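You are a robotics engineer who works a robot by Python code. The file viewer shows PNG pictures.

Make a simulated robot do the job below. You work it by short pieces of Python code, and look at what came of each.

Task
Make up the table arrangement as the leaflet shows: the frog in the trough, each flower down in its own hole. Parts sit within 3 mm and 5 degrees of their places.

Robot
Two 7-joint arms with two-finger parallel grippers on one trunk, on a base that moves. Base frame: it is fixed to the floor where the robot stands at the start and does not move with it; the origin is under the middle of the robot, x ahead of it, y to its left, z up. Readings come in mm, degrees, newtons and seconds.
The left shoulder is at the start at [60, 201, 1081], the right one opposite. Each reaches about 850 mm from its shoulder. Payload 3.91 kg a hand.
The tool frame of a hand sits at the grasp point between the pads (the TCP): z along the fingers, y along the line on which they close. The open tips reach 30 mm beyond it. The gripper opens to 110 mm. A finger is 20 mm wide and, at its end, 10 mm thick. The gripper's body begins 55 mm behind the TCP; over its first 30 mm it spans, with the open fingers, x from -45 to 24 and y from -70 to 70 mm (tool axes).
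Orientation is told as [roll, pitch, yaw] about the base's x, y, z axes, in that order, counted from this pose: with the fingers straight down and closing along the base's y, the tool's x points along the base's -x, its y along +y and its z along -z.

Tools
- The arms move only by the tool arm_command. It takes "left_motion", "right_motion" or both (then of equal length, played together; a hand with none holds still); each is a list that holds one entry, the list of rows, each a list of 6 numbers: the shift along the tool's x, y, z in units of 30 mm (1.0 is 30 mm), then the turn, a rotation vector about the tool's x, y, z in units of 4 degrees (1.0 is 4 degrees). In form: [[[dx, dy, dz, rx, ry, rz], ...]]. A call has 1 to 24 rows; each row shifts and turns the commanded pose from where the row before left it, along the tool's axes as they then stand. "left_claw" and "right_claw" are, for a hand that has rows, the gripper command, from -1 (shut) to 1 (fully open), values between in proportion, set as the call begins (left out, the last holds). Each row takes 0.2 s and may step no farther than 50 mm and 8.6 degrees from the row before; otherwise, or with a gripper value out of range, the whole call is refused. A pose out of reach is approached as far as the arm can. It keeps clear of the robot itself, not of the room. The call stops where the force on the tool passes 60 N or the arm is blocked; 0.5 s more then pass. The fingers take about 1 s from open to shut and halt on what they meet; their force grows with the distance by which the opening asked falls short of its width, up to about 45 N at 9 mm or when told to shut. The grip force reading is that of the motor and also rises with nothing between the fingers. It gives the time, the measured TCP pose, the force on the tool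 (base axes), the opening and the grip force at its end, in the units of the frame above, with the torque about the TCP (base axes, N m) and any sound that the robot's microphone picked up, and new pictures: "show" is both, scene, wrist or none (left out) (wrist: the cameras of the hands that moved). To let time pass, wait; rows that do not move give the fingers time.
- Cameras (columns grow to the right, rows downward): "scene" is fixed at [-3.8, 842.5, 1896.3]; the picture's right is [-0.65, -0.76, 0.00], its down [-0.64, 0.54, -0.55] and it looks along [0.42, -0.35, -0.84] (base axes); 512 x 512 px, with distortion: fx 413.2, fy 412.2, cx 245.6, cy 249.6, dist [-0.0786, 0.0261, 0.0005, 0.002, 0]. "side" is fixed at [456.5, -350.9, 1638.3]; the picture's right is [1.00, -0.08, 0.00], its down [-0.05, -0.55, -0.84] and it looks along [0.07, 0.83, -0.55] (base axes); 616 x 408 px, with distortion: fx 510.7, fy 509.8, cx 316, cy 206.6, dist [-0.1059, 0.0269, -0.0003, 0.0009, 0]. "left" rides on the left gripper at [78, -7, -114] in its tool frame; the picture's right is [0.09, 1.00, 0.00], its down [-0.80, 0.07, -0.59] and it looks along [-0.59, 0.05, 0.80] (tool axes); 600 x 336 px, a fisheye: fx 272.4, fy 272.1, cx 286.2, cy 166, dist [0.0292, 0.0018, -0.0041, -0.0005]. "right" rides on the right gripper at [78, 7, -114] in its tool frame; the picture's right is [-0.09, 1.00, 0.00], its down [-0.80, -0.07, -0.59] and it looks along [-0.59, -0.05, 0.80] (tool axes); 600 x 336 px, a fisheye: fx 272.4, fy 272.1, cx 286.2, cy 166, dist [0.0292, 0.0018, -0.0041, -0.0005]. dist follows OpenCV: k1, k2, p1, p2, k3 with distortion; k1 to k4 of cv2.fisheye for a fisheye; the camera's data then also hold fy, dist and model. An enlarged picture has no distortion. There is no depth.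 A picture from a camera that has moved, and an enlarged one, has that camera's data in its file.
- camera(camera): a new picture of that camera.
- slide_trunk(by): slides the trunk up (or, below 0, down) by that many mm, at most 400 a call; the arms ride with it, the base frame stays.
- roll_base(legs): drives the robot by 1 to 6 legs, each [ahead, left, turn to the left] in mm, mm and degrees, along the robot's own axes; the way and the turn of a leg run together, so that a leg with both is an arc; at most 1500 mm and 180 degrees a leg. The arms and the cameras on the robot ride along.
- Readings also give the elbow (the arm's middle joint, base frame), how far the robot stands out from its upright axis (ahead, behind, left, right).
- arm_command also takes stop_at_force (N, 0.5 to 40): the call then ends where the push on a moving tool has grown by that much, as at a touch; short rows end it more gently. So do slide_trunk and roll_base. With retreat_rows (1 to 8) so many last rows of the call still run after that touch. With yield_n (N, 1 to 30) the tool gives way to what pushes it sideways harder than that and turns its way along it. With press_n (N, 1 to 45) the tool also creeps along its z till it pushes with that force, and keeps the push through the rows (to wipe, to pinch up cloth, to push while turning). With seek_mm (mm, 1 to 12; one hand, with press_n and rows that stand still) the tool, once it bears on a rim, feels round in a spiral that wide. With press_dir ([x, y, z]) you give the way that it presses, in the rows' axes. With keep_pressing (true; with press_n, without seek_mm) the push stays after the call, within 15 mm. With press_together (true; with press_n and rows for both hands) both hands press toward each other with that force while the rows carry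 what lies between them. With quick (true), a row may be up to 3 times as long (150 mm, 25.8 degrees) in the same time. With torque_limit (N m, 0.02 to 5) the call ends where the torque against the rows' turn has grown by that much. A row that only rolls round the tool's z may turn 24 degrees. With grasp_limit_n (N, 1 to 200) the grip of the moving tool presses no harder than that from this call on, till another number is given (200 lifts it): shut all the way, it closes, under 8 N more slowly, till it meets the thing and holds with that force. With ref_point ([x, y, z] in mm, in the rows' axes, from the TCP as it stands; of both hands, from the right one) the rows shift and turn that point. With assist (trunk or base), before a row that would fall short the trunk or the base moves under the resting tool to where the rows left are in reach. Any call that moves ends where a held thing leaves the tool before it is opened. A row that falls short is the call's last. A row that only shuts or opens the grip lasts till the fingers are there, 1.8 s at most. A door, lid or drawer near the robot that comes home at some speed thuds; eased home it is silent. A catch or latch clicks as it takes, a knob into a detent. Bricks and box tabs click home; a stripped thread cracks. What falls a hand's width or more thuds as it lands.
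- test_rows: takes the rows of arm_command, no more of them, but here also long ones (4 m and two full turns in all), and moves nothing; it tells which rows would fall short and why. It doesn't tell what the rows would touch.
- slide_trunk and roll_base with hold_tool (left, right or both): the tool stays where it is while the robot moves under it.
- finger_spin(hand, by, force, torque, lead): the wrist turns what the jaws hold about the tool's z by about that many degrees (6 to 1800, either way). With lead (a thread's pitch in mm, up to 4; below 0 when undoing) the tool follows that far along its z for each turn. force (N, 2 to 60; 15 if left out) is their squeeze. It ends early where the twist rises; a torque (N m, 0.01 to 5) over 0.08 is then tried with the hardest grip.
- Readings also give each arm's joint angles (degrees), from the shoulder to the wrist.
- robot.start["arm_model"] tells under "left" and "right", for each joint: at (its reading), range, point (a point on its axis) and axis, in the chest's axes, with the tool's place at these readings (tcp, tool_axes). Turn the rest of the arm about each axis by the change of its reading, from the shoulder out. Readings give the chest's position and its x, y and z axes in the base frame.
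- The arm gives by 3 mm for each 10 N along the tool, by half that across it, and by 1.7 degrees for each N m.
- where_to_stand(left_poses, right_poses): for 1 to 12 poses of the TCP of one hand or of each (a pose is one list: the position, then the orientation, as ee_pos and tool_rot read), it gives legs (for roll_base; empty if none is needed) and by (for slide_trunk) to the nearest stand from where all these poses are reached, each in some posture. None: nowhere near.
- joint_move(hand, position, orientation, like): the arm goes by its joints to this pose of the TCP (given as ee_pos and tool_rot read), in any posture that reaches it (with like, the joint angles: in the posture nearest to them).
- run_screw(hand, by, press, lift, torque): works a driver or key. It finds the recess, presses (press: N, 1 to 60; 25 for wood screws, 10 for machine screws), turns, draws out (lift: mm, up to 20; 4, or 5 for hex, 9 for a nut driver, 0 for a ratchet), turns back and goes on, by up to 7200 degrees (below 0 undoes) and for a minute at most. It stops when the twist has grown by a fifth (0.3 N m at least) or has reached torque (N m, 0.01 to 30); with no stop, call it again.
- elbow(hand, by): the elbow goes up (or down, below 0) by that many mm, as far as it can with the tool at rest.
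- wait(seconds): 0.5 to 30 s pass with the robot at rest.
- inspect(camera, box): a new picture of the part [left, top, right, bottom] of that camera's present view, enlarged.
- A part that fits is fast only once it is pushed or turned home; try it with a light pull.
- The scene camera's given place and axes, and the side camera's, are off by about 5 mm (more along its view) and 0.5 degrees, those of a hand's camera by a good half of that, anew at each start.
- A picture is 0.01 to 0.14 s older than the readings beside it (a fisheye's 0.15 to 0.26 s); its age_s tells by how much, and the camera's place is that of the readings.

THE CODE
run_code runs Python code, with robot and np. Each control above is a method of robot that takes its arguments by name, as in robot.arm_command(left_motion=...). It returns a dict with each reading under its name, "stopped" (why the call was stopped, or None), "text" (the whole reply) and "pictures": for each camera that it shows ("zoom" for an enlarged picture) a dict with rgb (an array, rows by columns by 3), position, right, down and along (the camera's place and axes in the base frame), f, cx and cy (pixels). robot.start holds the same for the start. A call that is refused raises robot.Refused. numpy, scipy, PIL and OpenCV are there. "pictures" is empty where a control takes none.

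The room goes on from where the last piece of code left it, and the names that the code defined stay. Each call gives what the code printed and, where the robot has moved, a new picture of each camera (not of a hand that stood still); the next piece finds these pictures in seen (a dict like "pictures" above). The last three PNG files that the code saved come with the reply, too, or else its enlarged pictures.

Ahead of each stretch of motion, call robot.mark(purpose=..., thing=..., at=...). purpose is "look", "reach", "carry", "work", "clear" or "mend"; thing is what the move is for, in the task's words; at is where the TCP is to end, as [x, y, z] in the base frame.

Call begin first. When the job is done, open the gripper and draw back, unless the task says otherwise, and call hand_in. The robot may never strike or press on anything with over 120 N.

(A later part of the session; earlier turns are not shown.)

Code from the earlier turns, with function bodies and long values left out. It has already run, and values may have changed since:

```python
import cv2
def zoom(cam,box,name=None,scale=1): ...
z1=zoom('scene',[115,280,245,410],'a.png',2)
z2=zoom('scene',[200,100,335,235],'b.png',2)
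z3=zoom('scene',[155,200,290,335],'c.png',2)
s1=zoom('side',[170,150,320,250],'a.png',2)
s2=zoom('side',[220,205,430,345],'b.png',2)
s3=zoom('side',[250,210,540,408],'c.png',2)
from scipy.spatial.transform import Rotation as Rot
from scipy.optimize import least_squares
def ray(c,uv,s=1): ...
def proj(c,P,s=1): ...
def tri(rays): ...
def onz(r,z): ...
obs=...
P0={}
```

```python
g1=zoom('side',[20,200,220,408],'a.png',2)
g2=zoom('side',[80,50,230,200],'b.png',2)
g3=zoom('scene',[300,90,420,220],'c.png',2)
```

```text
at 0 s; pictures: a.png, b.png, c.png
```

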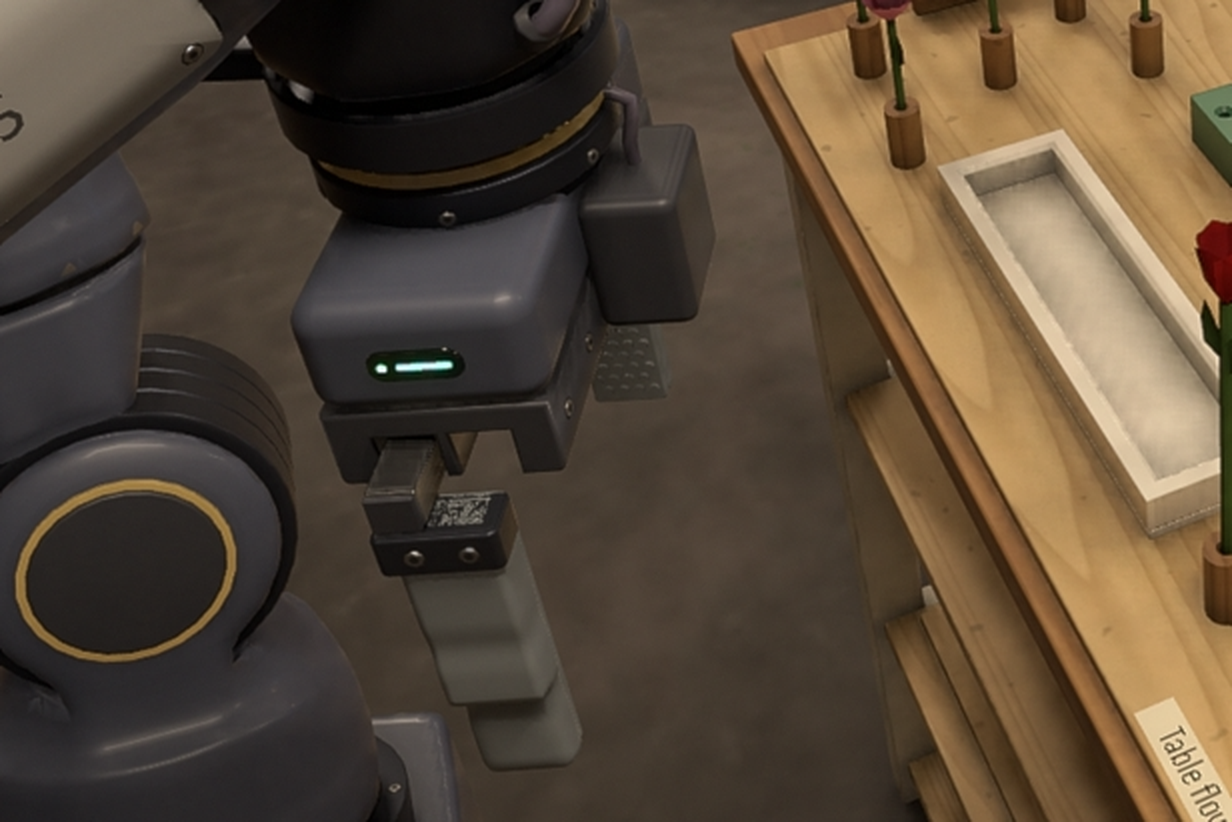

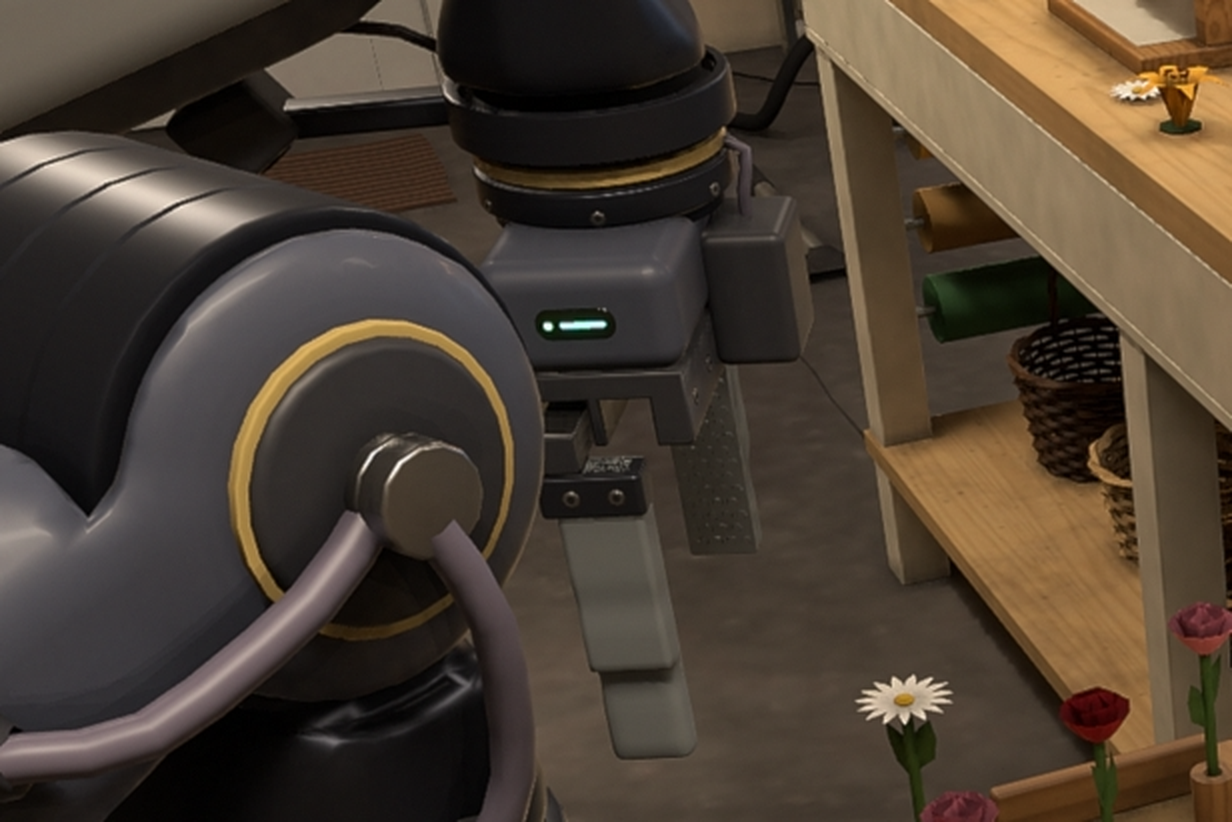

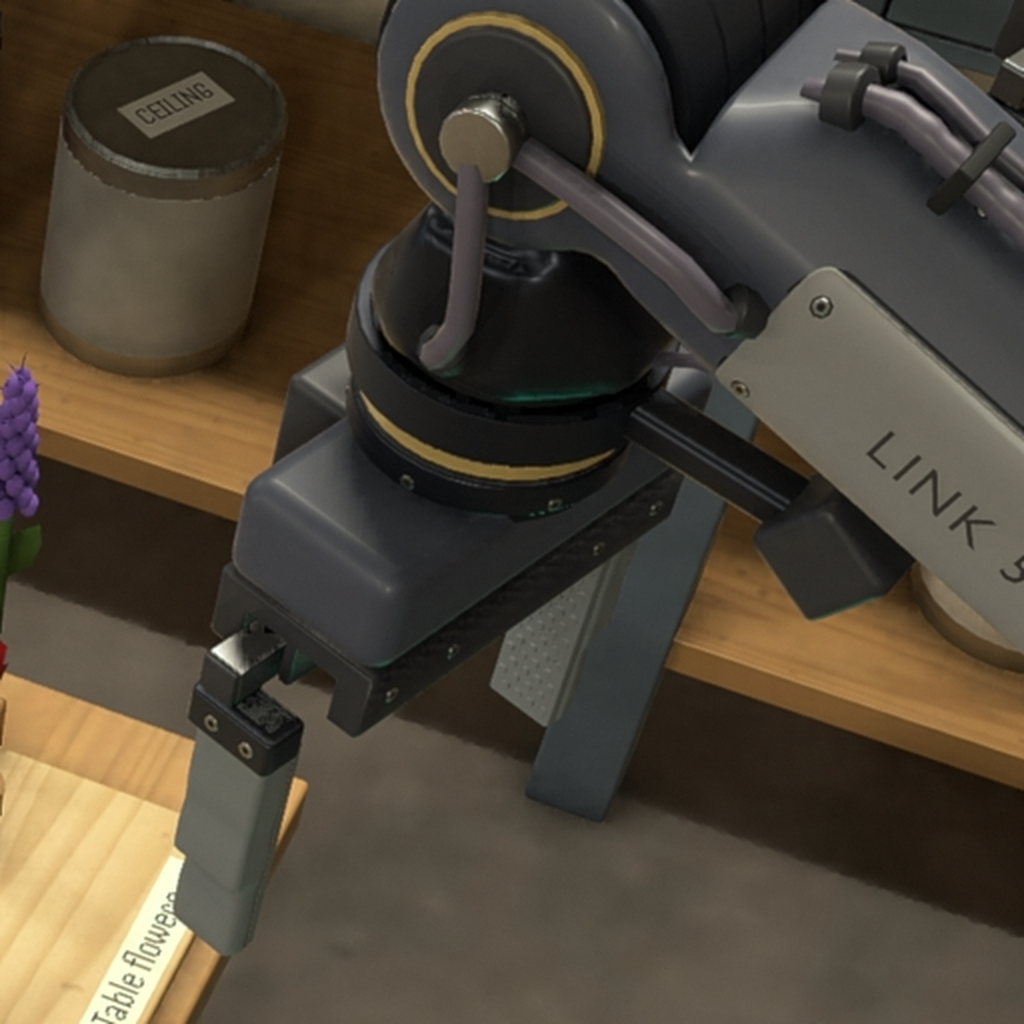

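```python
l1=zoom('left',[255,60,435,200],'a.png',2)
l2=zoom('left',[410,45,530,180],'b.png',2)
r1=zoom('right',[400,40,590,180],'c.png',2)
for c in (l1,l2,r1): print({a:(b if a!='rgb' else b.shape) for a,b in c.items()})
```

```text
{'position': array([ 208.8,  337.2, 1414.4]), 'right': array([-0.1,  1. , -0. ]), 'down': array([0.8, 0.1, 0.6]), 'along': array([ 0.6,  0.1, -0.8]), 'f': 794.0, 'cx': 95.6, 'cy': 424.8, 'age_s': 0.23, 'rgb': (600, 600, 3)}
{'position': array([ 208.8,  337.2, 1414.4]), 'right': array([-0.1,  1. , -0. ]), 'down': array([0.8, 0.1, 0.6]), 'along': array([ 0.6,  0.1, -0.8]), 'f': 719.2, 'cx': -349.5, 'cy': 510.7, 'age_s': 0.23, 'rgb': (600, 600, 3)}
{'position': array([ 231.8,   11.9, 1397.1]), 'right': array([ 0.1,  1. , -0. ]), 'down': array([ 0.8, -0.1,  0.6]), 'along': array([ 0.6, -0.1, -0.8]), 'f': 268.8, 'cx': 23.3, 'cy': 576.4, 'age_s': 0.224, 'rgb': (600, 600, 3)}
at 0 s; pictures: a.png, b.png, c.png
```

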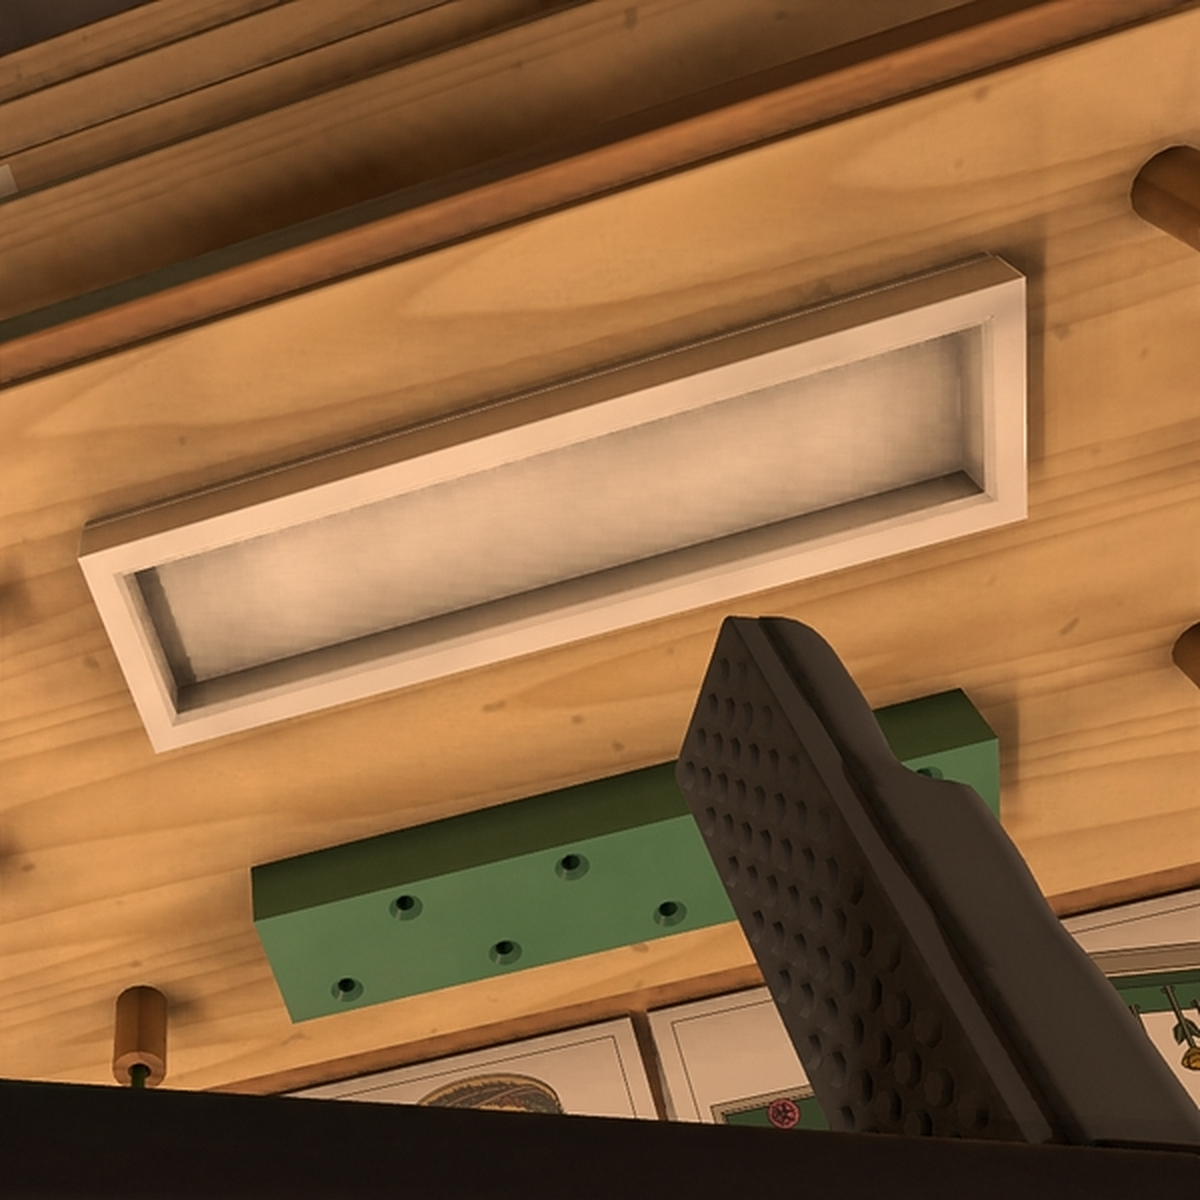

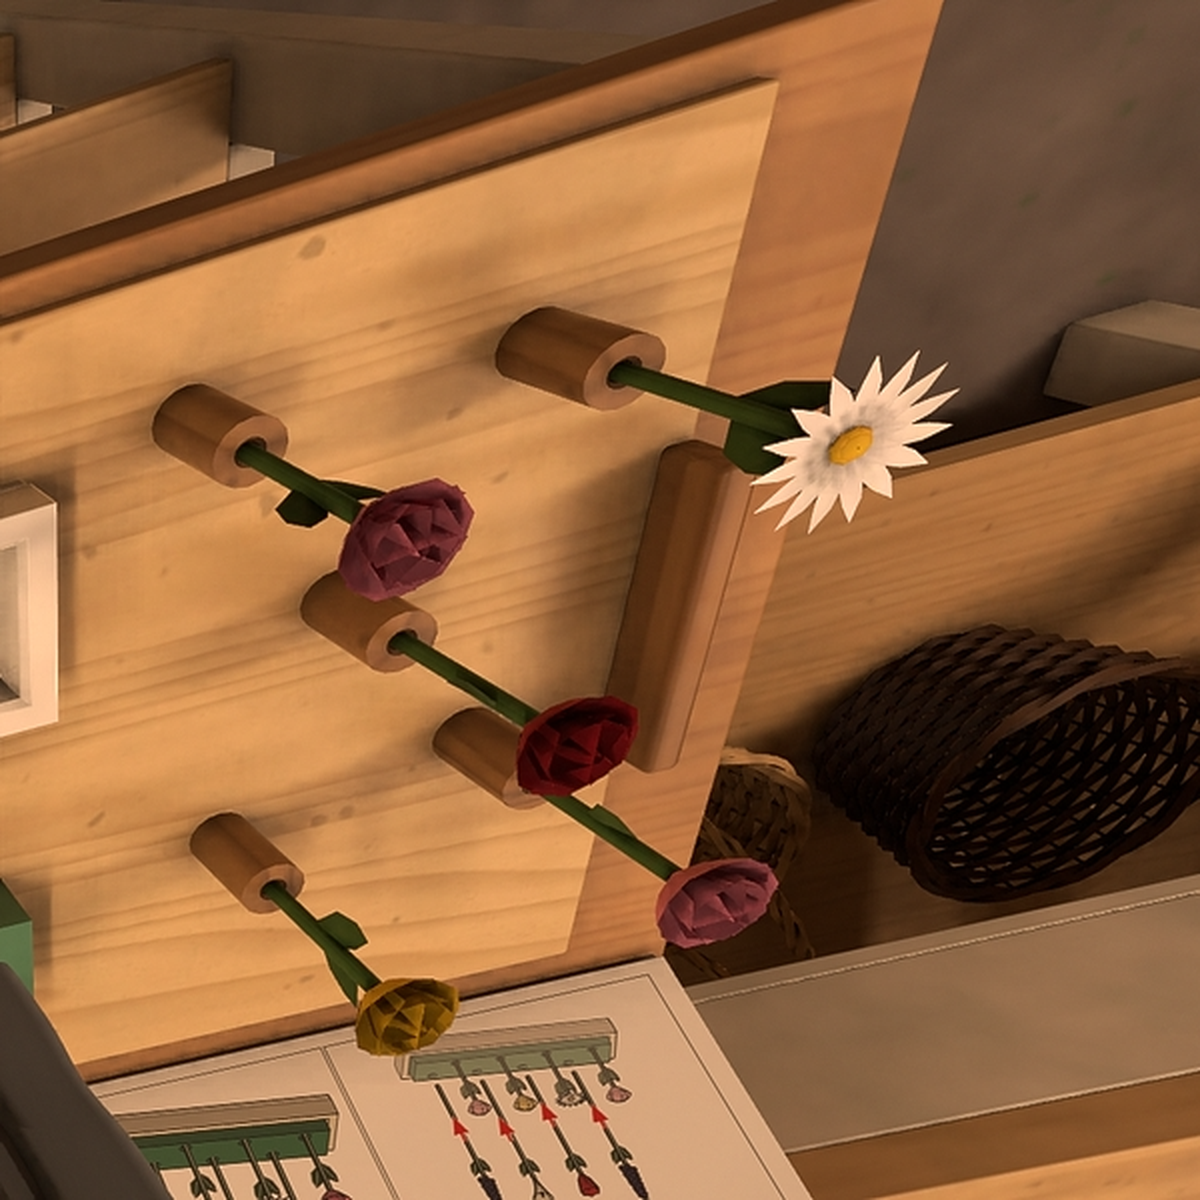

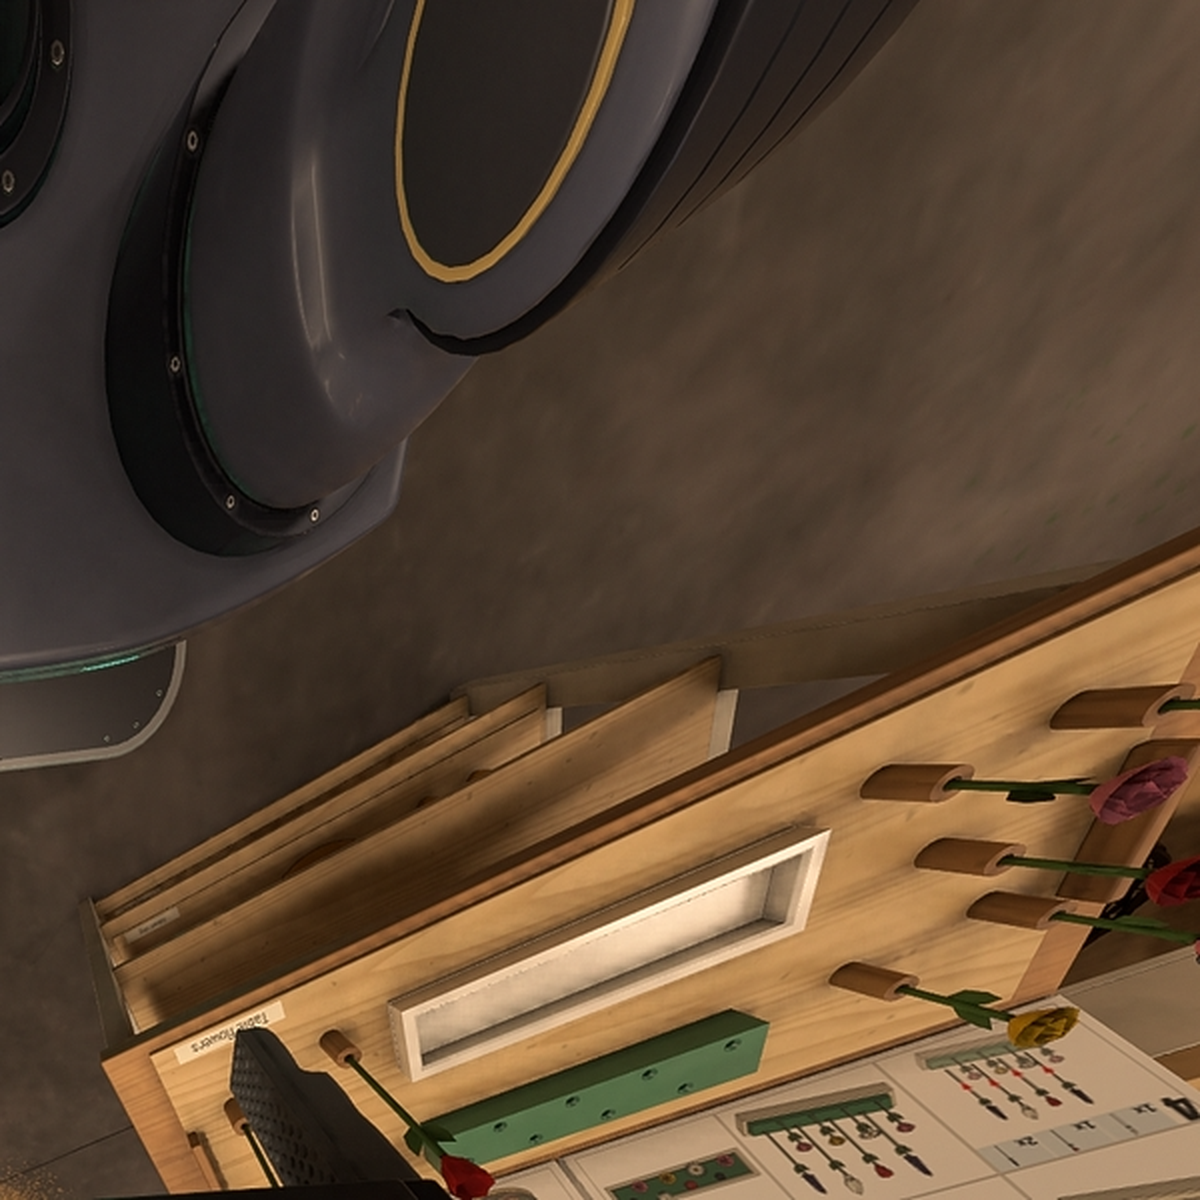

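```python
l3=zoom('left',[120,90,260,230],'a.png',2)
r2=zoom('right',[130,100,230,215],'b.png',2)
r3=zoom('right',[360,90,480,210],'c.png',2)
def Rtool(rpy):
    return Rot.from_euler('xyz',rpy,degrees=True).as_matrix()@np.diag([-1.,1,-1])
def rpy_of(R):
    return Rot.from_matrix(R@np.diag([-1.,1,-1])).as_euler('xyz',degrees=True)
S=robot.start
for h,c in (('left',l1),('right',r1)):
    R=Rtool(S[h+'_tool_rot']);p=np.array(S[h+'_ee_pos'])
    print(h,np.round(R.T@(c['position']-p),2).tolist(),[np.round(R.T@c[k],4).tolist() for k in('right','down','along')])
    pts=np.array([[x,y,30] for y in(-55,55) for x in (10,-10)])@R.T+p
    for nm,cc in (('l1',l1),('l3',l3)) if h=='left' else (('r2',r2),('r3',r3)):
        print(nm,proj(cc,pts,2).tolist())
```

```text
left [76.39, -5.33, -112.93] [[0.0891, 0.996, -0.0002], [-0.8029, 0.0717, -0.5918], [-0.5894, 0.0528, 0.806]]
l1 [[-388.27105549362733, 485.4277698971511], [-363.7722180255308, 667.6797605486896], [737.6162155373556, 578.3869960599702], [682.8885126362427, 747.9116465838019]]
l3 [[674.1971494606283, 203.06005885303642], [704.4041543488732, 427.77630425335917], [2062.413318653742, 317.67855055757025], [1994.9341988298256, 526.7020176392218]]
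right [76.8, 8.8, -113.43] [[-0.0875, 0.9961, -0.0002], [-0.7997, -0.0703, -0.5963], [-0.5941, -0.052, 0.8027]]
r2 [[763.4987505875091, 253.9080736800829], [853.240190871317, 520.2695910104135], [2530.811561370537, 110.32666546507164], [2495.8671694523146, 396.3449427346382]]
r3 [[-1298.7952384334608, 396.45491445050817], [-1226.3847602027063, 611.3764132715896], [127.2122493829304, 280.6020999535024], [99.01635546503485, 511.3842244026755]]
at 0 s; pictures: a.png, b.png, c.png
```

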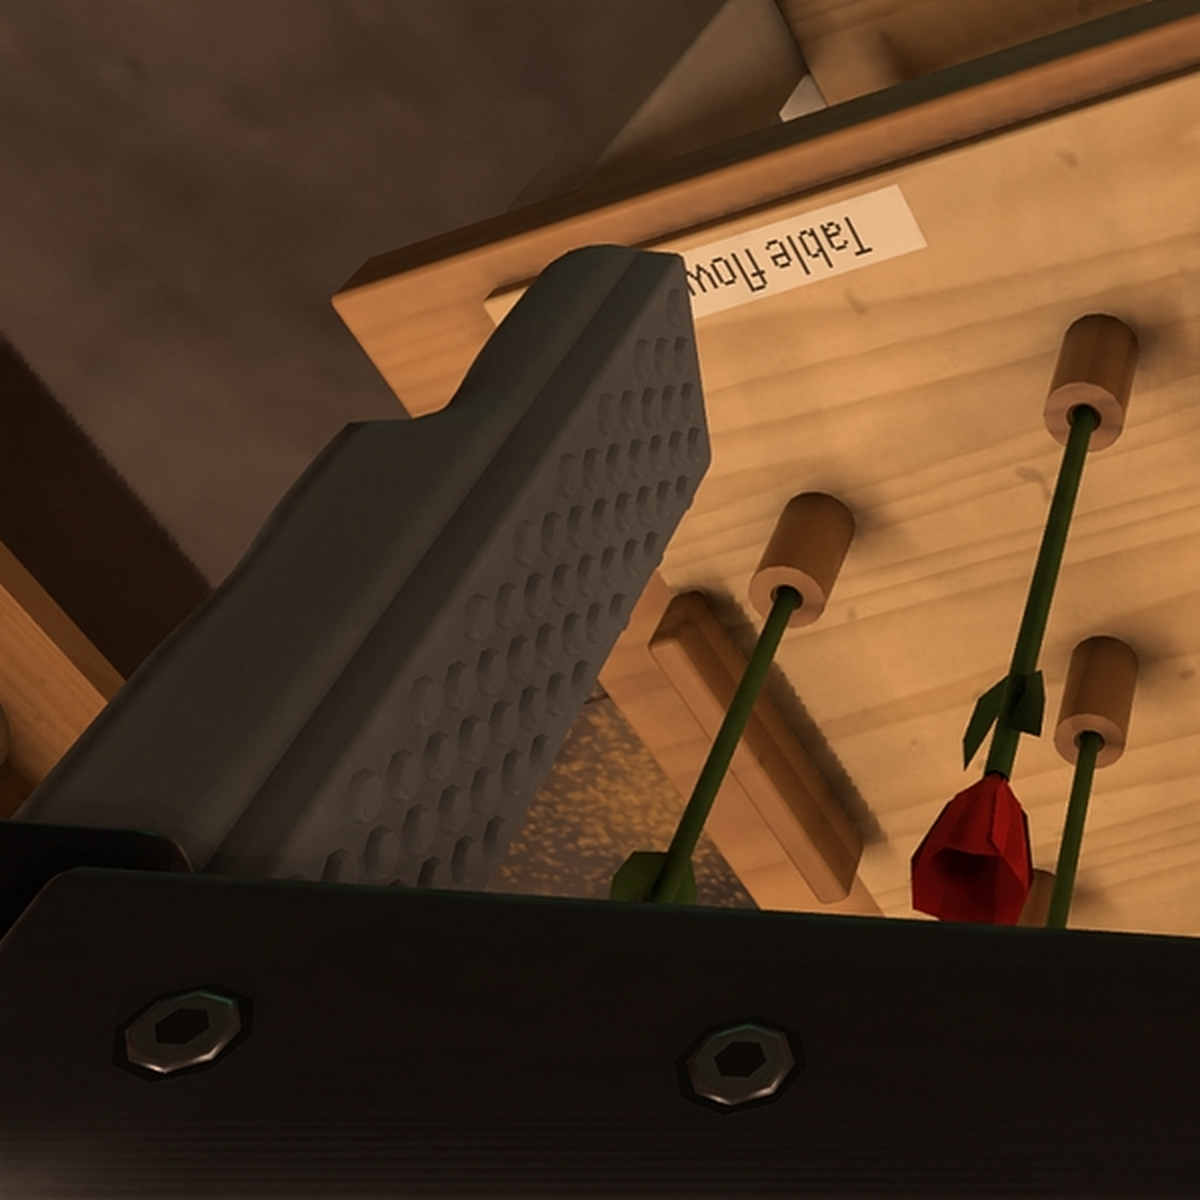

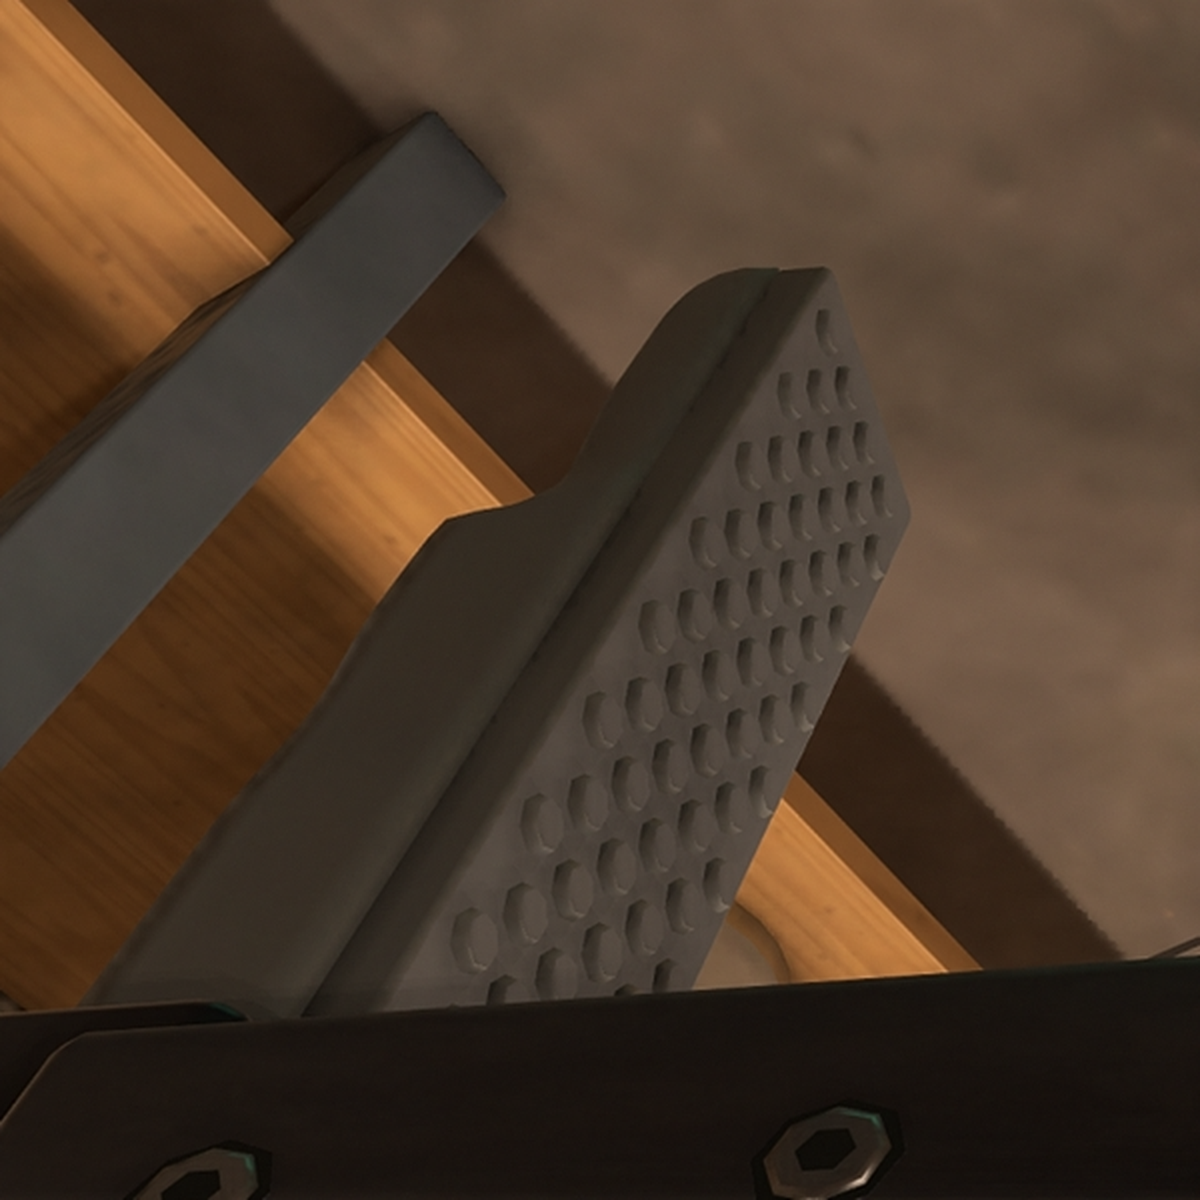

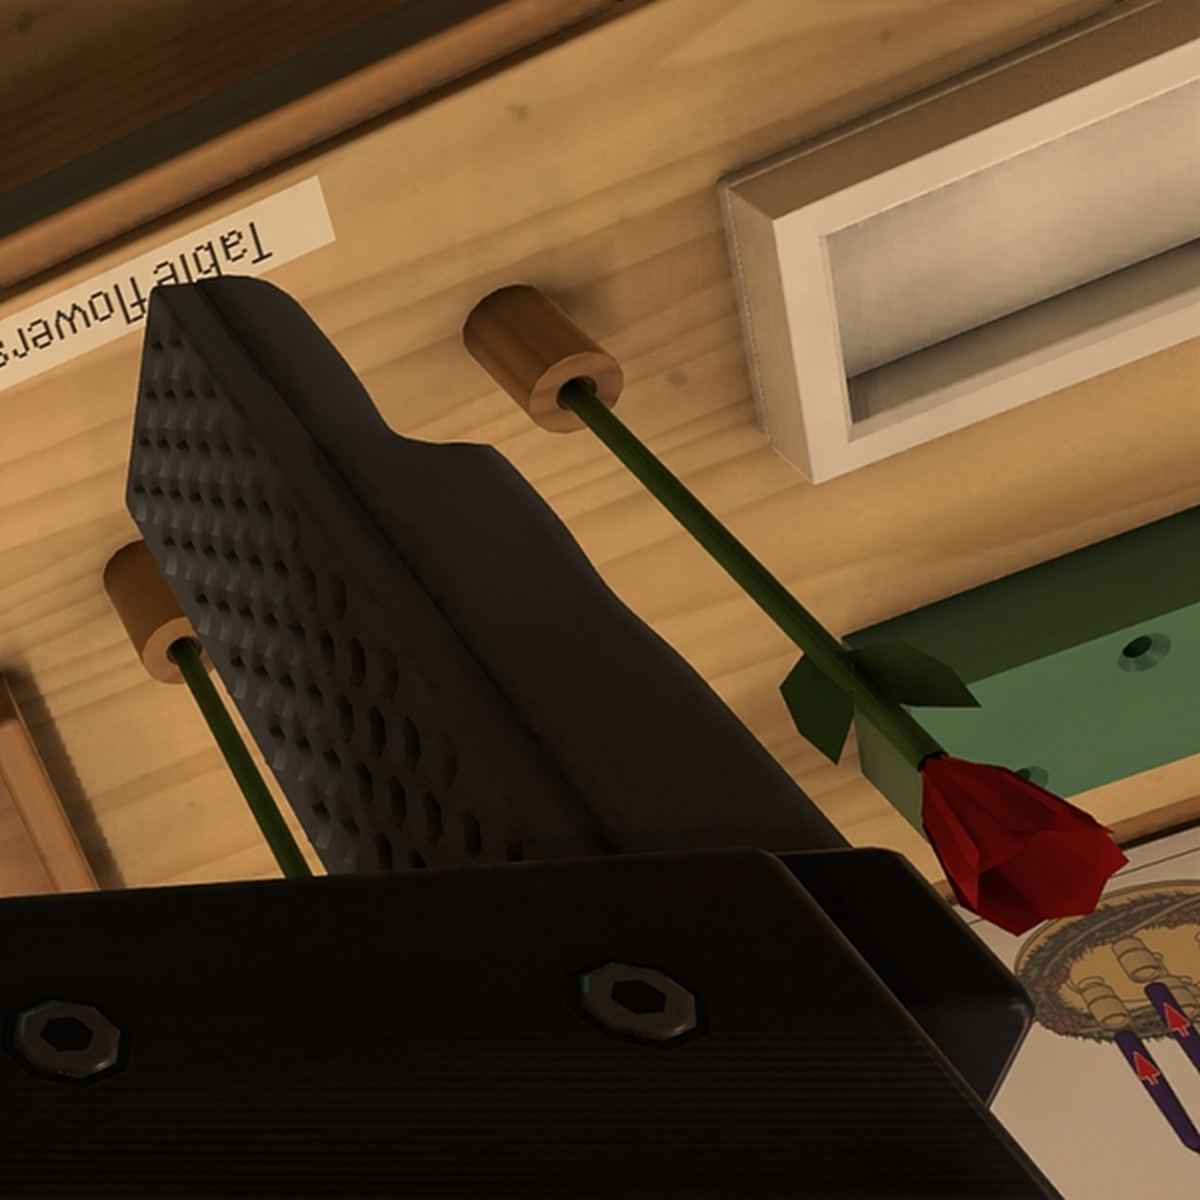

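```python
# observation list: (camname, view, scale, pointname, uv)
OBS=[]
def add(cam,view,d,s=2):
    for k,uv in d.items(): OBS.append((cam,view,s,k,np.array(uv,float)))
for k,v in obs.items():
    add('scene',v[0][0],{k:v[0][1]});add('side',v[1][0],{k:v[1][1]})
add('scene',z3,{'fFR':(571,128),'fFRb':(573,177),'fBLb':(65,680),'hB4':(434,130),'tFLb':(591,972)})
add('side',s2,{'fBRb':(943,555),'tBRb':(610,716)})
add('left',l1,{'tFL':(1025,277),'tBL':(1027,518),'tBR':(157,753),'tFR':(78,557),'tFLb':(993,252),'tFRb':(88,522),
 'fFR':(254,922),'fFRb':(251,868),'fBR':(292,1023),'fFL':(998,738),'fFLb':(961,688),'hF4':(405,908),'hF3':(571,866),'hB4':(347,990),'hB3':(505,952),'hB2':(669,913),'lavB':(140,1070)})
add('left',l2,{'pinkA':(254,451),'daisy':(626,372),'redrose':(403,642),'yellow':(273,889),'daisyC':(851,445)})
add('left',l3,{'redtul':(1084,417),'lavA':(787,597),'orange':(1090,741)})
add('right',r3,{'redtul':(576,392),'tFR':(774,220),'tBR':(814,484),'hF4':(1144,651),'fFRb':(843,637)})
add('right',r1,{'tFL':(831,829),'tBL':(805,929),'tFR':(400,1011),'tBR':(411,1082),'fFL':(769,1021),'fBL':(758,1071),'hF1':(732,1045),'hF2':(649,1075),'hF3':(572,1101),'hF4':(500,1127),'hB1':(685,1088),'hB2':(608,1115),'hB3':(535,1140)})
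# gripper features: (cam, view, scale, hand, (p,R), feature, uv)
GOBS=[]
def pose(r,h): return np.array(r[h+'_ee_pos'],float),Rtool(r[h+'_tool_rot'])
def addg(cam,view,hand,ps,d,s=2,op=110):
    for k,uv in d.items(): GOBS.append((cam,view,s,hand,ps,k,np.array(uv,float),op))
PL=pose(S,'left');PR=pose(S,'right')
addg('left',l1,'left',PL,{'tip++':(725,617),'tip-+':(676,775)})
addg('left',l3,'left',PL,{'tip+-':(684,255),'tip--':(711,465),'scr+o-':(183,1030),'scr+i-':(741,1061)})
addg('right',r2,'right',PR,{'tip+-':(829,268),'tip--':(910,515),'scr+i-':(826,1153)})
addg('right',r3,'right',PR,{'tip++':(150,288),'tip-+':(126,500),'scr+o+':(638,1000),'scr+i+':(66,1037)})
addg('scene',g3,'left',PL,{'scr+o+':(391,694),'scr+i+':(453,651),'scr+i-':(598,549),'scr+o-':(656,509)})
addg('side',g1,'right',PR,{'scr-o-':(569,408),'scr-i-':(589,343)})
HOLD=['pinkA','daisy','redrose','pinkB','yellow','redtul','lavA','orange','lavB','calla']
def corr(view,c):
    # c: 6 numbers in the camera's own axes: shift mm, turn deg
    B=np.stack([view['right'],view['down'],view['along']],1).astype(float)
    u,_,vt=np.linalg.svd(B);B=u@vt
    v=dict(view); v['position']=np.array(view['position'])+B@c[:3]
    B2=B@Rot.from_rotvec(np.radians(c[3:])).as_matrix()
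    v['right'],v['down'],v['along']=B2.T
    return v
def frame(x,y,yaw):
    t=np.radians(yaw); return np.array([x,y,0.]),np.array([np.sin(t),-np.cos(t),0]),np.array([np.cos(t),np.sin(t),0])
ez=np.array([0,0,1.])
par0={'scene':np.zeros(6),'side':np.zeros(6),'left':np.zeros(6),'right':np.zeros(6),
 'z0':np.array([888.]),'frog':np.array([574,535,22.6]),'fd':np.array([284,58,35,66,35.]),'tr':np.array([431,475,22.6]),'td':np.array([311,83,28.]),'hh':np.array([40.]),'daisyC':P0['daisyC'].copy(),
 'g':np.array([9.3,29.7,23,45,25,-62.]),'dL':np.zeros(3),'dR':np.zeros(3)}
for k in HOLD: par0[k]=P0[k][:2].copy()
def pack(p): return np.concatenate([p[k] for k in p])
def unpack(x,tmpl):
    o={};i=0
    for k in tmpl: n=len(tmpl[k]);o[k]=x[i:i+n];i+=n
    return o
def frogpts(fr,fd,zb):
    P={};c,a,b=frame(*fr);L,W,H,pit,row=fd
    for n,sb in(('F',-1),('B',1)):
        for m,sa in(('L',-1),('R',1)):
            P['f'+n+m]=c+a*sa*L/2+b*sb*W/2+ez*(zb+H);P['f'+n+m+'b']=c+a*sa*L/2+b*sb*W/2+ez*zb
        for i in range(4): P['h%s%d'%(n,i+1)]=c+a*(pit*(i-1.5)+sb*pit/4)+b*sb*row/2+ez*(zb+H)
    return P
def world(p):
    z0=p['z0'][0];P=frogpts(p['frog'],p['fd'],z0)
    c,a,b=frame(*p['tr']);L,W,H=p['td']
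    for n,sb in(('F',-1),('B',1)):
        for m,sa in(('L',-1),('R',1)):
            P['t'+n+m]=c+a*sa*L/2+b*sb*W/2+ez*(z0+H);P['t'+n+m+'b']=c+a*sa*L/2+b*sb*W/2+ez*z0
    for k in HOLD: P[k]=np.r_[p[k],z0+p['hh'][0]]
    P['daisyC']=p['daisyC']
    return P
def gfeat(p,k,op):
    w,zt,sx,so,si,sz=p['g'];sg=lambda ch:1 if ch=='+' else -1
    if k.startswith('tip'): return np.array([sg(k[3])*w,sg(k[4])*op/2,zt])
    return np.array([sg(k[3])*sx,sg(k[5])*(so if k[4]=='o' else si),sz])
def resid(x,verbose=False):
    p=unpack(x,par0);P=world(p);r=[];cache={}
    def cv(cam,view):
        if id(view) not in cache: cache[id(view)]=corr(view,p[cam])
        return cache[id(view)]
    for cam,view,s,k,uv in OBS:
        e=(proj(cv(cam,view),P[k],s)[0]-uv);r+=list(e/2.0)
        if verbose and np.abs(e).max()>3: print(cam,k,e)
    for cam,view,s,hand,ps,k,uv,op in GOBS:
        X=ps[0]+p['dL' if hand=='left' else 'dR']+ps[1]@gfeat(p,k,op)
        e=(proj(cv(cam,view),X,s)[0]-uv);r+=list(e/3.0)
        if verbose: print(cam,k,e)
    for k in('scene','side'): r+=list(p[k]/np.array([4,4,7,.5,.5,.5]))
    for k in('left','right'): r+=list(p[k]/np.array([2.5,2.5,2.5,.3,.3,.3]))
    r+=list(p['dL']/1.)+list(p['dR']/1.)
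    r+=[(p['g'][1]-29.7)/0.3,(p['g'][0]-9.5)/1]
    return np.array(r)
sol=least_squares(resid,pack(par0),loss='soft_l1')
par=unpack(sol.x,par0);resid(sol.x,True)
np.set_printoptions(precision=2)
sd=unpack(np.sqrt(np.diag(np.linalg.inv(sol.jac.T@sol.jac))),par0)
for k in par: print(k,par[k],sd[k])
```

```text
scene tFL [-3.3  1.5]
scene daisy [-0.9 -4. ]
left tFLb [-4.1 -1. ]
left tFRb [-4.4  0.2]
left tip++ [1.5 2.7]
left tip-+ [-0.2  0.2]
left tip+- [0.  3.1]
left tip-- [ 0.9 -0.8]
left scr+o- [-0.8 -1.9]
left scr+i- [0.2 0.2]
right tip+- [-0.3 -0.7]
right tip-- [-0.1 -0.2]
right scr+i- [0.5 2.3]
right tip++ [ 0.4 -3.1]
right tip-+ [-1.2  0.7]
right scr+o+ [-0.9 -0.8]
right scr+i+ [ 0.8 -0.1]
scene scr+o+ [1.3 0.1]
scene scr+i+ [ 0.8 -0.2]
scene scr+i- [ 0.4 -0.1]
scene scr+o- [-0.1 -0.5]
side scr-o- [-0.5  0.7]
side scr-i- [-0.2 -0.2]
scene [ 3.45 -0.04 -1.38 -0.09 -0.36  0.03] [2.86 1.82 3.72 0.11 0.15 0.11]
side [-0.55  1.21 -0.97  0.11 -0.14  0.26] [1.73 1.46 3.23 0.08 0.1  0.12]
left [-0.09 -4.09 -2.3  -0.29  0.05  0.01] [0.93 0.96 0.97 0.13 0.11 0.09]
right [-1.13  1.83 -2.78  0.28 -0.44  0.28] [1.02 1.08 0.95 0.16 0.08 0.08]
z0 [888.7] [2.52]
frog [572.78 538.8   22.76] [2.03 1.85 0.14]
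fd [283.98  57.9   34.93  66.06  35.17] [1.3  0.54 0.47 0.34 0.43]
tr [429.99 479.12  22.74] [1.54 1.58 0.12]
td [310.    83.26  28.31] [1.35 0.55 0.6 ]
hh [40.45] [0.53]
daisyC [ 273.66  760.67 1012.19] [1.37 2.72 2.03]
g [  9.47  29.73  22.14  45.94  25.23 -62.06] [0.11 0.3  0.7  0.5  0.29 0.69]
dL [ 0.11 -0.09 -0.4 ] [0.86 0.86 0.91]
dR [0.54 0.54 0.  ] [0.92 1.   0.85]
pinkA [306.58 655.72] [1.4  2.29]
daisy [273.1  761.15] [1.5  2.79]
redrose [363.97 739.46] [1.57 2.66]
pinkB [411.82 819.45] [1.8  3.02]
yellow [465.35 743.48] [1.85 2.71]
redtul [488.23 275.44] [1.65 1.07]
lavA [558.18 185.53] [1.96 1.16]
orange [606.75 276.54] [2.15 1.22]
lavB [681.37 356.92] [2.51 1.46]
calla [715.  251.2] [2.65 1.43]
at 0 s; pictures: none, as the robot has not moved
```

```python
W=world(par);z0=par['z0'][0]
tc,ta,tb=frame(*par['tr'])
def T(P): 
    P=np.array(P)-tc; return np.stack([P@ta,P@tb,P[...,2]-z0],-1)
def B(a,b,h): return tc+ta*a+tb*b+ez*(z0+h)
def tr(*o):
    P,e=tri([ray(corr(v,par[c]),uv,2) for c,v,uv in o]);return P,np.array(e)
for nm,o in {
 'inFL':[('left',l1,(992,315)),('scene',z3,(581,903))],
 'inBL':[('left',l1,(997,501)),('scene',z3,(418,826)),('side',s2,(241,192))],
 'inBR':[('left',l1,(174,728)),('scene',z3,(790,220)),('right',r3,(847,443))],
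 'inFR':[('left',l1,(114,573)),('scene',z3,(936,282)),('right',r3,(820,236))],
 'in2BL':[('left',l1,(985,492)),('side',s2,(241,200))],
 'floorBL':[('left',l1,(962,470)),('side',s2,(244,238))],
 'floorBR':[('left',l1,(193,682)),('scene',z3,(787,256))],
 'redtul neck':[('scene',z2,(677,620)),('side',s3,(248,281)),('left',l3,(997,775)),('right',r3,(932,762))],
 'lavA neck':[('scene',z2,(720,420)),('side',s3,(453,457))],
 'lavA top':[('scene',z2,(736,270)),('side',s3,(466,312))],
 'lavB neck':[('scene',z2,(168,457)),('side',s3,(658,155))],
 'lavB top':[('scene',z2,(162,308)),('side',s3,(671,30))],
 'calla neck':[('scene',z2,(329,252)),('side',s3,(811,288))],
 'calla tip':[('scene',z2,(387,91)),('side',s3,(843,207))],
 'orange neck':[('scene',z2,(462,448)),('side',s3,(522,262))],
 'pinkA neck':[('side',s1,(393,452)),('left',l2,(362,512))],
 'pinkA head':[('side',s1,(387,392)),('scene',z1,(843,366)),('left',l2,(417,541))],
 'pinkB head':[('side',s1,(761,97)),('scene',z1,(172,453)),('left',l2,(723,905))],
 'yellow head':[('side',s1,(934,207)),('scene',z1,(291,174)),('left',l2,(411,1019))],
 'red head':[('side',s1,(594,230)),('scene',z1,(495,407)),('left',l2,(584,749))],
 }.items():
    P,e=tr(*o);print(nm,T(P),e)
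for k in HOLD+['daisyC','fFL','fBR','hF1','hB4']: print(k,T(W[k]))
def h_on(cam,view,uv,k):
    o,d=ray(corr(view,par[cam]),uv,2);p=W[k]
    t=((p-o)[:2]@d[:2])/(d[:2]@d[:2]);return T(o+d*t)
print('leaf roots')
for k,uv in (('yellow',(941,372)),('daisy',(317,333)),('pinkB',(768,262)),('pinkA',(405,550))): print(k,h_on('side',s1,uv,k))
for k,uv in (('redtul',(249,358)),('lavA',(449,513)),('lavB',(652,197)),('calla',(799,362))): print(k,h_on('side',s3,uv,k))
print('handles, tray, leaflet')
for uv in ((440,362),(760,280)): print(T(onz(ray(corr(s1,par['side']),uv,2),z0+25)))
for uv in ((448,442),(119,523),(1053,272)): print(T(onz(ray(corr(s1,par['side']),uv,2),z0)))
print(T(tr(('side',s1,(440,362)),('scene',z1,(412,868)))[0]))
print(T(tr(('side',s1,(48,486)),('scene',S['pictures']['scene'],(2*203,2*443)))[0]))
print(T(tr(('side',s3,(752,692)),('scene',z2,(472,508)))[0]))
sp=S['pictures']
for a_,b_ in (((190,75),(605,241)),((103,163),(441,142)),((234,156),(507,382))):
    P,e=tri([ray(corr(sp['scene'],par['scene']),a_),ray(corr(sp['side'],par['side']),b_)]);print('leaflet',T(P),e)
print('robot',T([0,0,0]))
```

```text
inFL [-144.35  -32.99   29.39] [0.5 0.5]
inBL [-144.52   31.26   28.61] [0.99 0.25 0.85]
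inBR [145.46  32.18  28.64] [1.17 1.82 0.93]
inFR [145.18 -31.85  27.37] [0.6  0.68 0.7 ]
in2BL [-142.86   29.89   25.02] [0.12 0.12]
floorBL [-142.49   29.91    5.94] [0.11 0.11]
floorBR [135.93  26.22  15.33] [1.68 1.68]
redtul neck [211.19 -23.01 195.39] [0.31 0.38 0.54 0.67]
lavA neck [321.86   7.18 182.24] [0.24 0.24]
lavA top [322.06   8.84 254.08] [0.11 0.11]
lavB neck [209.87 182.77 184.03] [0.32 0.32]
lavB top [211.69 181.1  254.4 ] [0.65 0.65]
calla neck [322.92 173.7  197.28] [0.49 0.49]
calla tip [345.23 159.93 261.  ] [0.03 0.03]
orange neck [252.89  81.91 195.17] [0.15 0.15]
pinkA neck [-206.5   -46.99  108.36] [1.27 1.27]
pinkA head [-208.07  -45.6   128.74] [0.77 0.45 0.93]
pinkB head [-320.11  114.75  128.6 ] [0.69 0.4  1.02]
yellow head [-230.1   134.36  128.51] [0.38 0.68 0.97]
red head [-265.42   38.46  128.92] [0.17 0.4  0.55]
pinkA [-210.57  -45.57   40.45]
daisy [-320.75  -35.71   40.45]
redrose [-265.62   39.72   40.45]
pinkB [-320.91  114.77   40.45]
yellow [-230.15  134.78   40.45]
redtul [210.36 -25.01  40.45]
lavA [320.32   4.76  40.45]
orange [255.15  84.73  40.45]
lavB [209.85 184.62  40.45]
calla [320.36 174.78  40.45]
daisyC [-320.1   -35.37  123.49]
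fFL [-141.83  125.74   34.93]
fBR [142.12 183.78  34.93]
hF1 [-115.46  137.12   34.93]
hB4 [115.75 172.4   34.93]
leaf roots
yellow [-230.32  134.38   70.03]
daisy [-320.68  -35.41   84.3 ]
pinkB [-321.15  114.12   68.2 ]
pinkA [-210.48  -45.23   72.74]
redtul [211.04 -23.61 153.25]
lavA [321.61   6.69 151.85]
lavB [208.81 183.38 159.12]
calla [321.74 176.09 155.16]
handles, tray, leaflet
[-381.3    18.48   25.  ]
[-380.79  133.09   25.  ]
[-371.37   15.13    0.  ]
[-375.24  -95.14    0.  ]
[-376.78  242.21    0.  ]
[-373.82   16.47   29.68]
[-429.25 -107.52  -13.71]
[373.46 130.42  31.48]
leaflet [424.13 410.8  258.46] [3.1244471021333586, 3.124447102133631]
leaflet [  3.4  414.27 254.24] [0.9540358745250234, 0.9540358745249988]
leaflet [420.42 267.65 -15.17] [7.045418030259491, 7.045418030259557]
robot [ 275.71 -581.75 -888.7 ]
at 0 s; pictures: none, as the robot has not moved
```

```python
AM=S['arm_model']
def fk(h,q):
    m=AM[h];R=np.eye(3);t=np.zeros(3);pts=[];axs=[]
    for i in range(7):
        p=R@np.array(m['point'][i])+t;a=R@np.array(m['axis'][i]);a/=np.linalg.norm(a);pts.append(p);axs.append(a)
        Ri=Rot.from_rotvec(a*np.radians(q[i]-m['at'][i])).as_matrix()
        t=Ri@(t-p)+p;R=Ri@R
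    return R@np.array(m['tcp'])+t,R@np.array(m['tool_axes']).T,np.array(pts),np.array(axs)
def ik(h,p,R,q0,qref=None,it=60):
    q=np.array(q0,float);rg=np.array(AM[h]['range']);mid=rg.mean(1);hw=(rg[:,1]-rg[:,0])/2
    for _ in range(it):
        pp,RR,pts,axs=fk(h,q)
        e=np.r_[(p-pp)/300,Rot.from_matrix(R@RR.T).as_rotvec()]
        J=np.vstack([np.cross(axs,pp-pts).T/300,axs.T])
        Jp=J.T@np.linalg.inv(J@J.T+1e-4*np.eye(6))
        u=(q-mid)/hw;g=-0.15*u**3
        dq=Jp@e+(np.eye(7)-Jp@J)@g
        dq*=min(1,0.3/np.abs(dq).max())
        q=np.clip(q+np.degrees(dq),rg[:,0],rg[:,1])
    pp,RR,pts,axs=fk(h,q)
    return q,np.linalg.norm(p-pp),pts
def Rside(psi,th):
    # fingers point along azimuth psi (from the table's back direction, + to the right), th below level; camera underneath
    f=tb*np.cos(np.radians(psi))+ta*np.sin(np.radians(psi));t=np.radians(th)
    z=f*np.cos(t)-ez*np.sin(t);x=-ez*np.cos(t)-f*np.sin(t)
    return np.stack([x,np.cross(z,x),z],1)
GZ=20.
def gp(P,psi,th=35):
    R=Rside(psi,th);return np.array(P)-R[:,2]*GZ,R
HT={'F1':(-115.6,-17.6),'F2':(-49.5,-17.6),'F3':(16.5,-17.6),'F4':(82.6,-17.6),'B1':(-82.6,17.6),'B2':(-16.5,17.6),'B3':(49.5,17.6),'B4':(115.6,17.6)}
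def at(k,h):
    t=HT[k] if k in HT else T(W[k]);return B(t[0],t[1],h)
jobs={'left':[('pinkA',gp(at('pinkA',60),0)),('F4',gp(at('F4',70),20)),('yellow',gp(at('yellow',60),-35)),('F3',gp(at('F3',70),10)),('daisy',gp(at('daisy',65),0)),('F2',gp(at('F2',70),10)),('pinkB',gp(at('pinkB',60),27)),('F1',gp(at('F1',70),10))],
'right':[('frog',(B(0,155,55),Rside(-90,90))),('frogin',(B(0,0,61),Rside(-90,90))),('lavA',gp(at('lavA',140),0)),('B1',gp(at('B1',150),-10)),('redtul',gp(at('redtul',140),0)),('B2',gp(at('B2',150),-10)),('calla',gp(at('calla',140),-20)),('B3',gp(at('B3',150),-10)),('lavB',gp(at('lavB',140),22)),('B4',gp(at('B4',150),0))]}
np.set_printoptions(precision=0)
def trial(a,b,dz):
    c=B(a,b,0);c[2]=1080.7+dz;Rc=np.stack([tb,-ta,ez],1)
    print('stand',a,b,dz)
    for h in jobs:
        q=AM[h]['at']
        for nm,(p,R) in jobs[h]:
            q,e,pts=ik(h,Rc.T@(p-c),Rc.T@R,q)
            print(' ',h,nm,q,round(e,1),'elbow',T(Rc@pts[3]+c))
trial(0,-500,0);trial(0,-500,-150)
```

```text
stand 0 -500 0
  left pinkA [123. -60. 106. 142. -27. -54.  47.] 0.0 elbow [ -26. -283.  435.]
  left F4 [ 94. -70. 121. 118. -22. -24.  64.] 0.0 elbow [  58. -419.  408.]
  left yellow [128. -76. 110.  97.   3.   3.  58.] 0.0 elbow [  12. -239.  360.]
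  left F3 [ 95. -68. 119. 124. -13. -23.  58.] 0.0 elbow [  50. -412.  417.]
  left daisy [129. -55.  96. 137. -47. -67.  46.] 105.3 elbow [ -63. -266.  447.]
  left F2 [102. -66. 115. 131. -20. -34.  57.] 0.0 elbow [  36. -379.  426.]
  left pinkB [129. -65.  97. 108. -64. -85.  52.] 266.7 elbow [ -25. -248.  408.]
  left F1 [111. -63. 110. 135. -28. -45.  53.] 0.0 elbow [   9. -332.  434.]
  right frog [-19.  78.   2.  26. -21.  83. -66.] 0.0 elbow [ 124. -129.  297.]
  right frogin [-26.  51.  -0.  82. -21.  58. -51.] 0.0 elbow [ 166. -206.  432.]
  right lavA [ 21.   9.   3. 126. -15. -13. -12.] 0.0 elbow [ 335. -390.  499.]
  right B1 [-43.  40.   1. 107.  77. -39. -65.] 0.0 elbow [ 150. -283.  486.]
  right redtul [-17.  10. -14. 136.  33. -25. -43.] 0.0 elbow [ 300. -385.  511.]
  right B2 [-41.  33.  -5. 116.  68. -33. -59.] 0.0 elbow [ 187. -303.  500.]
  right calla [ 39.  38.  33.  84.   1.  16. -51.] 0.0 elbow [ 417. -281.  398.]
  right B3 [-39.  26. -14. 122.  54. -26. -52.] 0.0 elbow [ 217. -325.  509.]
  right lavB [-18.  42. -11.  89.  85. -33. -76.] 0.0 elbow [ 224. -225.  452.]
  right B4 [-31.  22. -11. 125.  59. -31. -55.] 0.0 elbow [ 247. -332.  509.]
stand 0 -500 -150
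  left pinkA [ 72. -20.  71. 134. -30.  -3.  28.] 0.0 elbow [-204. -478.  378.]
  left F4 [ 90. -41. 121. 111.   0.   5.  21.] 0.0 elbow [ -81. -440.  358.]
  left yellow [120. -62.  99.  91.  15.  21.  34.] 0.0 elbow [ -10. -292.  278.]
  left F3 [ 84. -43. 109. 117.  16.   6.  11.] 0.0 elbow [ -69. -465.  353.]
  left daisy [  2.  -8. -12. 126.  -5.   4. -21.] 0.0 elbow [-314. -485.  358.]
  left F2 [ 86. -32. 105. 123.   1.   1.  14.] 0.0 elbow [-128. -454.  372.]
  left pinkB [ 129.  -44.   94.   95.   92.   71. -106.] 177.5 elbow [-111. -293.  333.]
  left F1 [ 85. -35.  88. 127.  95.  15. -87.] 0.0 elbow [-113. -459.  368.]
  right frog [-25.  92.   4.   2. -27. 115. -80.] 162.6 elbow [  63. -135.   78.]
  right frogin [-31.  42.  -0.  70. -17.  80. -54.] 0.0 elbow [ 179. -250.  320.]
  right lavA [ -8.  -7. -14. 112. -24.  19.   1.] 0.0 elbow [ 323. -479.  356.]
  right B1 [-41.  28.  11.  94. -74.  48.  78.] 0.0 elbow [ 207. -321.  358.]
  right redtul [-15.  -8.   1. 120. -62.  28.  53.] 0.0 elbow [ 329. -486.  352.]
  right B2 [-36.  19.   9. 102. -72.  42.  73.] 0.0 elbow [ 250. -351.  364.]
  right calla [ 31.  27.  31.  71.  -4.  35. -37.] 0.0 elbow [ 381. -309.  297.]
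  right B3 [-34.  11.   1. 108. -68.  34.  65.] 0.0 elbow [ 282. -387.  366.]
  right lavB [-31.  33. -23.  76. -57.  38.  64.] 0.0 elbow [ 209. -282.  341.]
  right B4 [-44.   7. -15. 110. -69.  37.  69.] 0.0 elbow [ 289. -411.  367.]
at 0 s; pictures: none, as the robot has not moved
```

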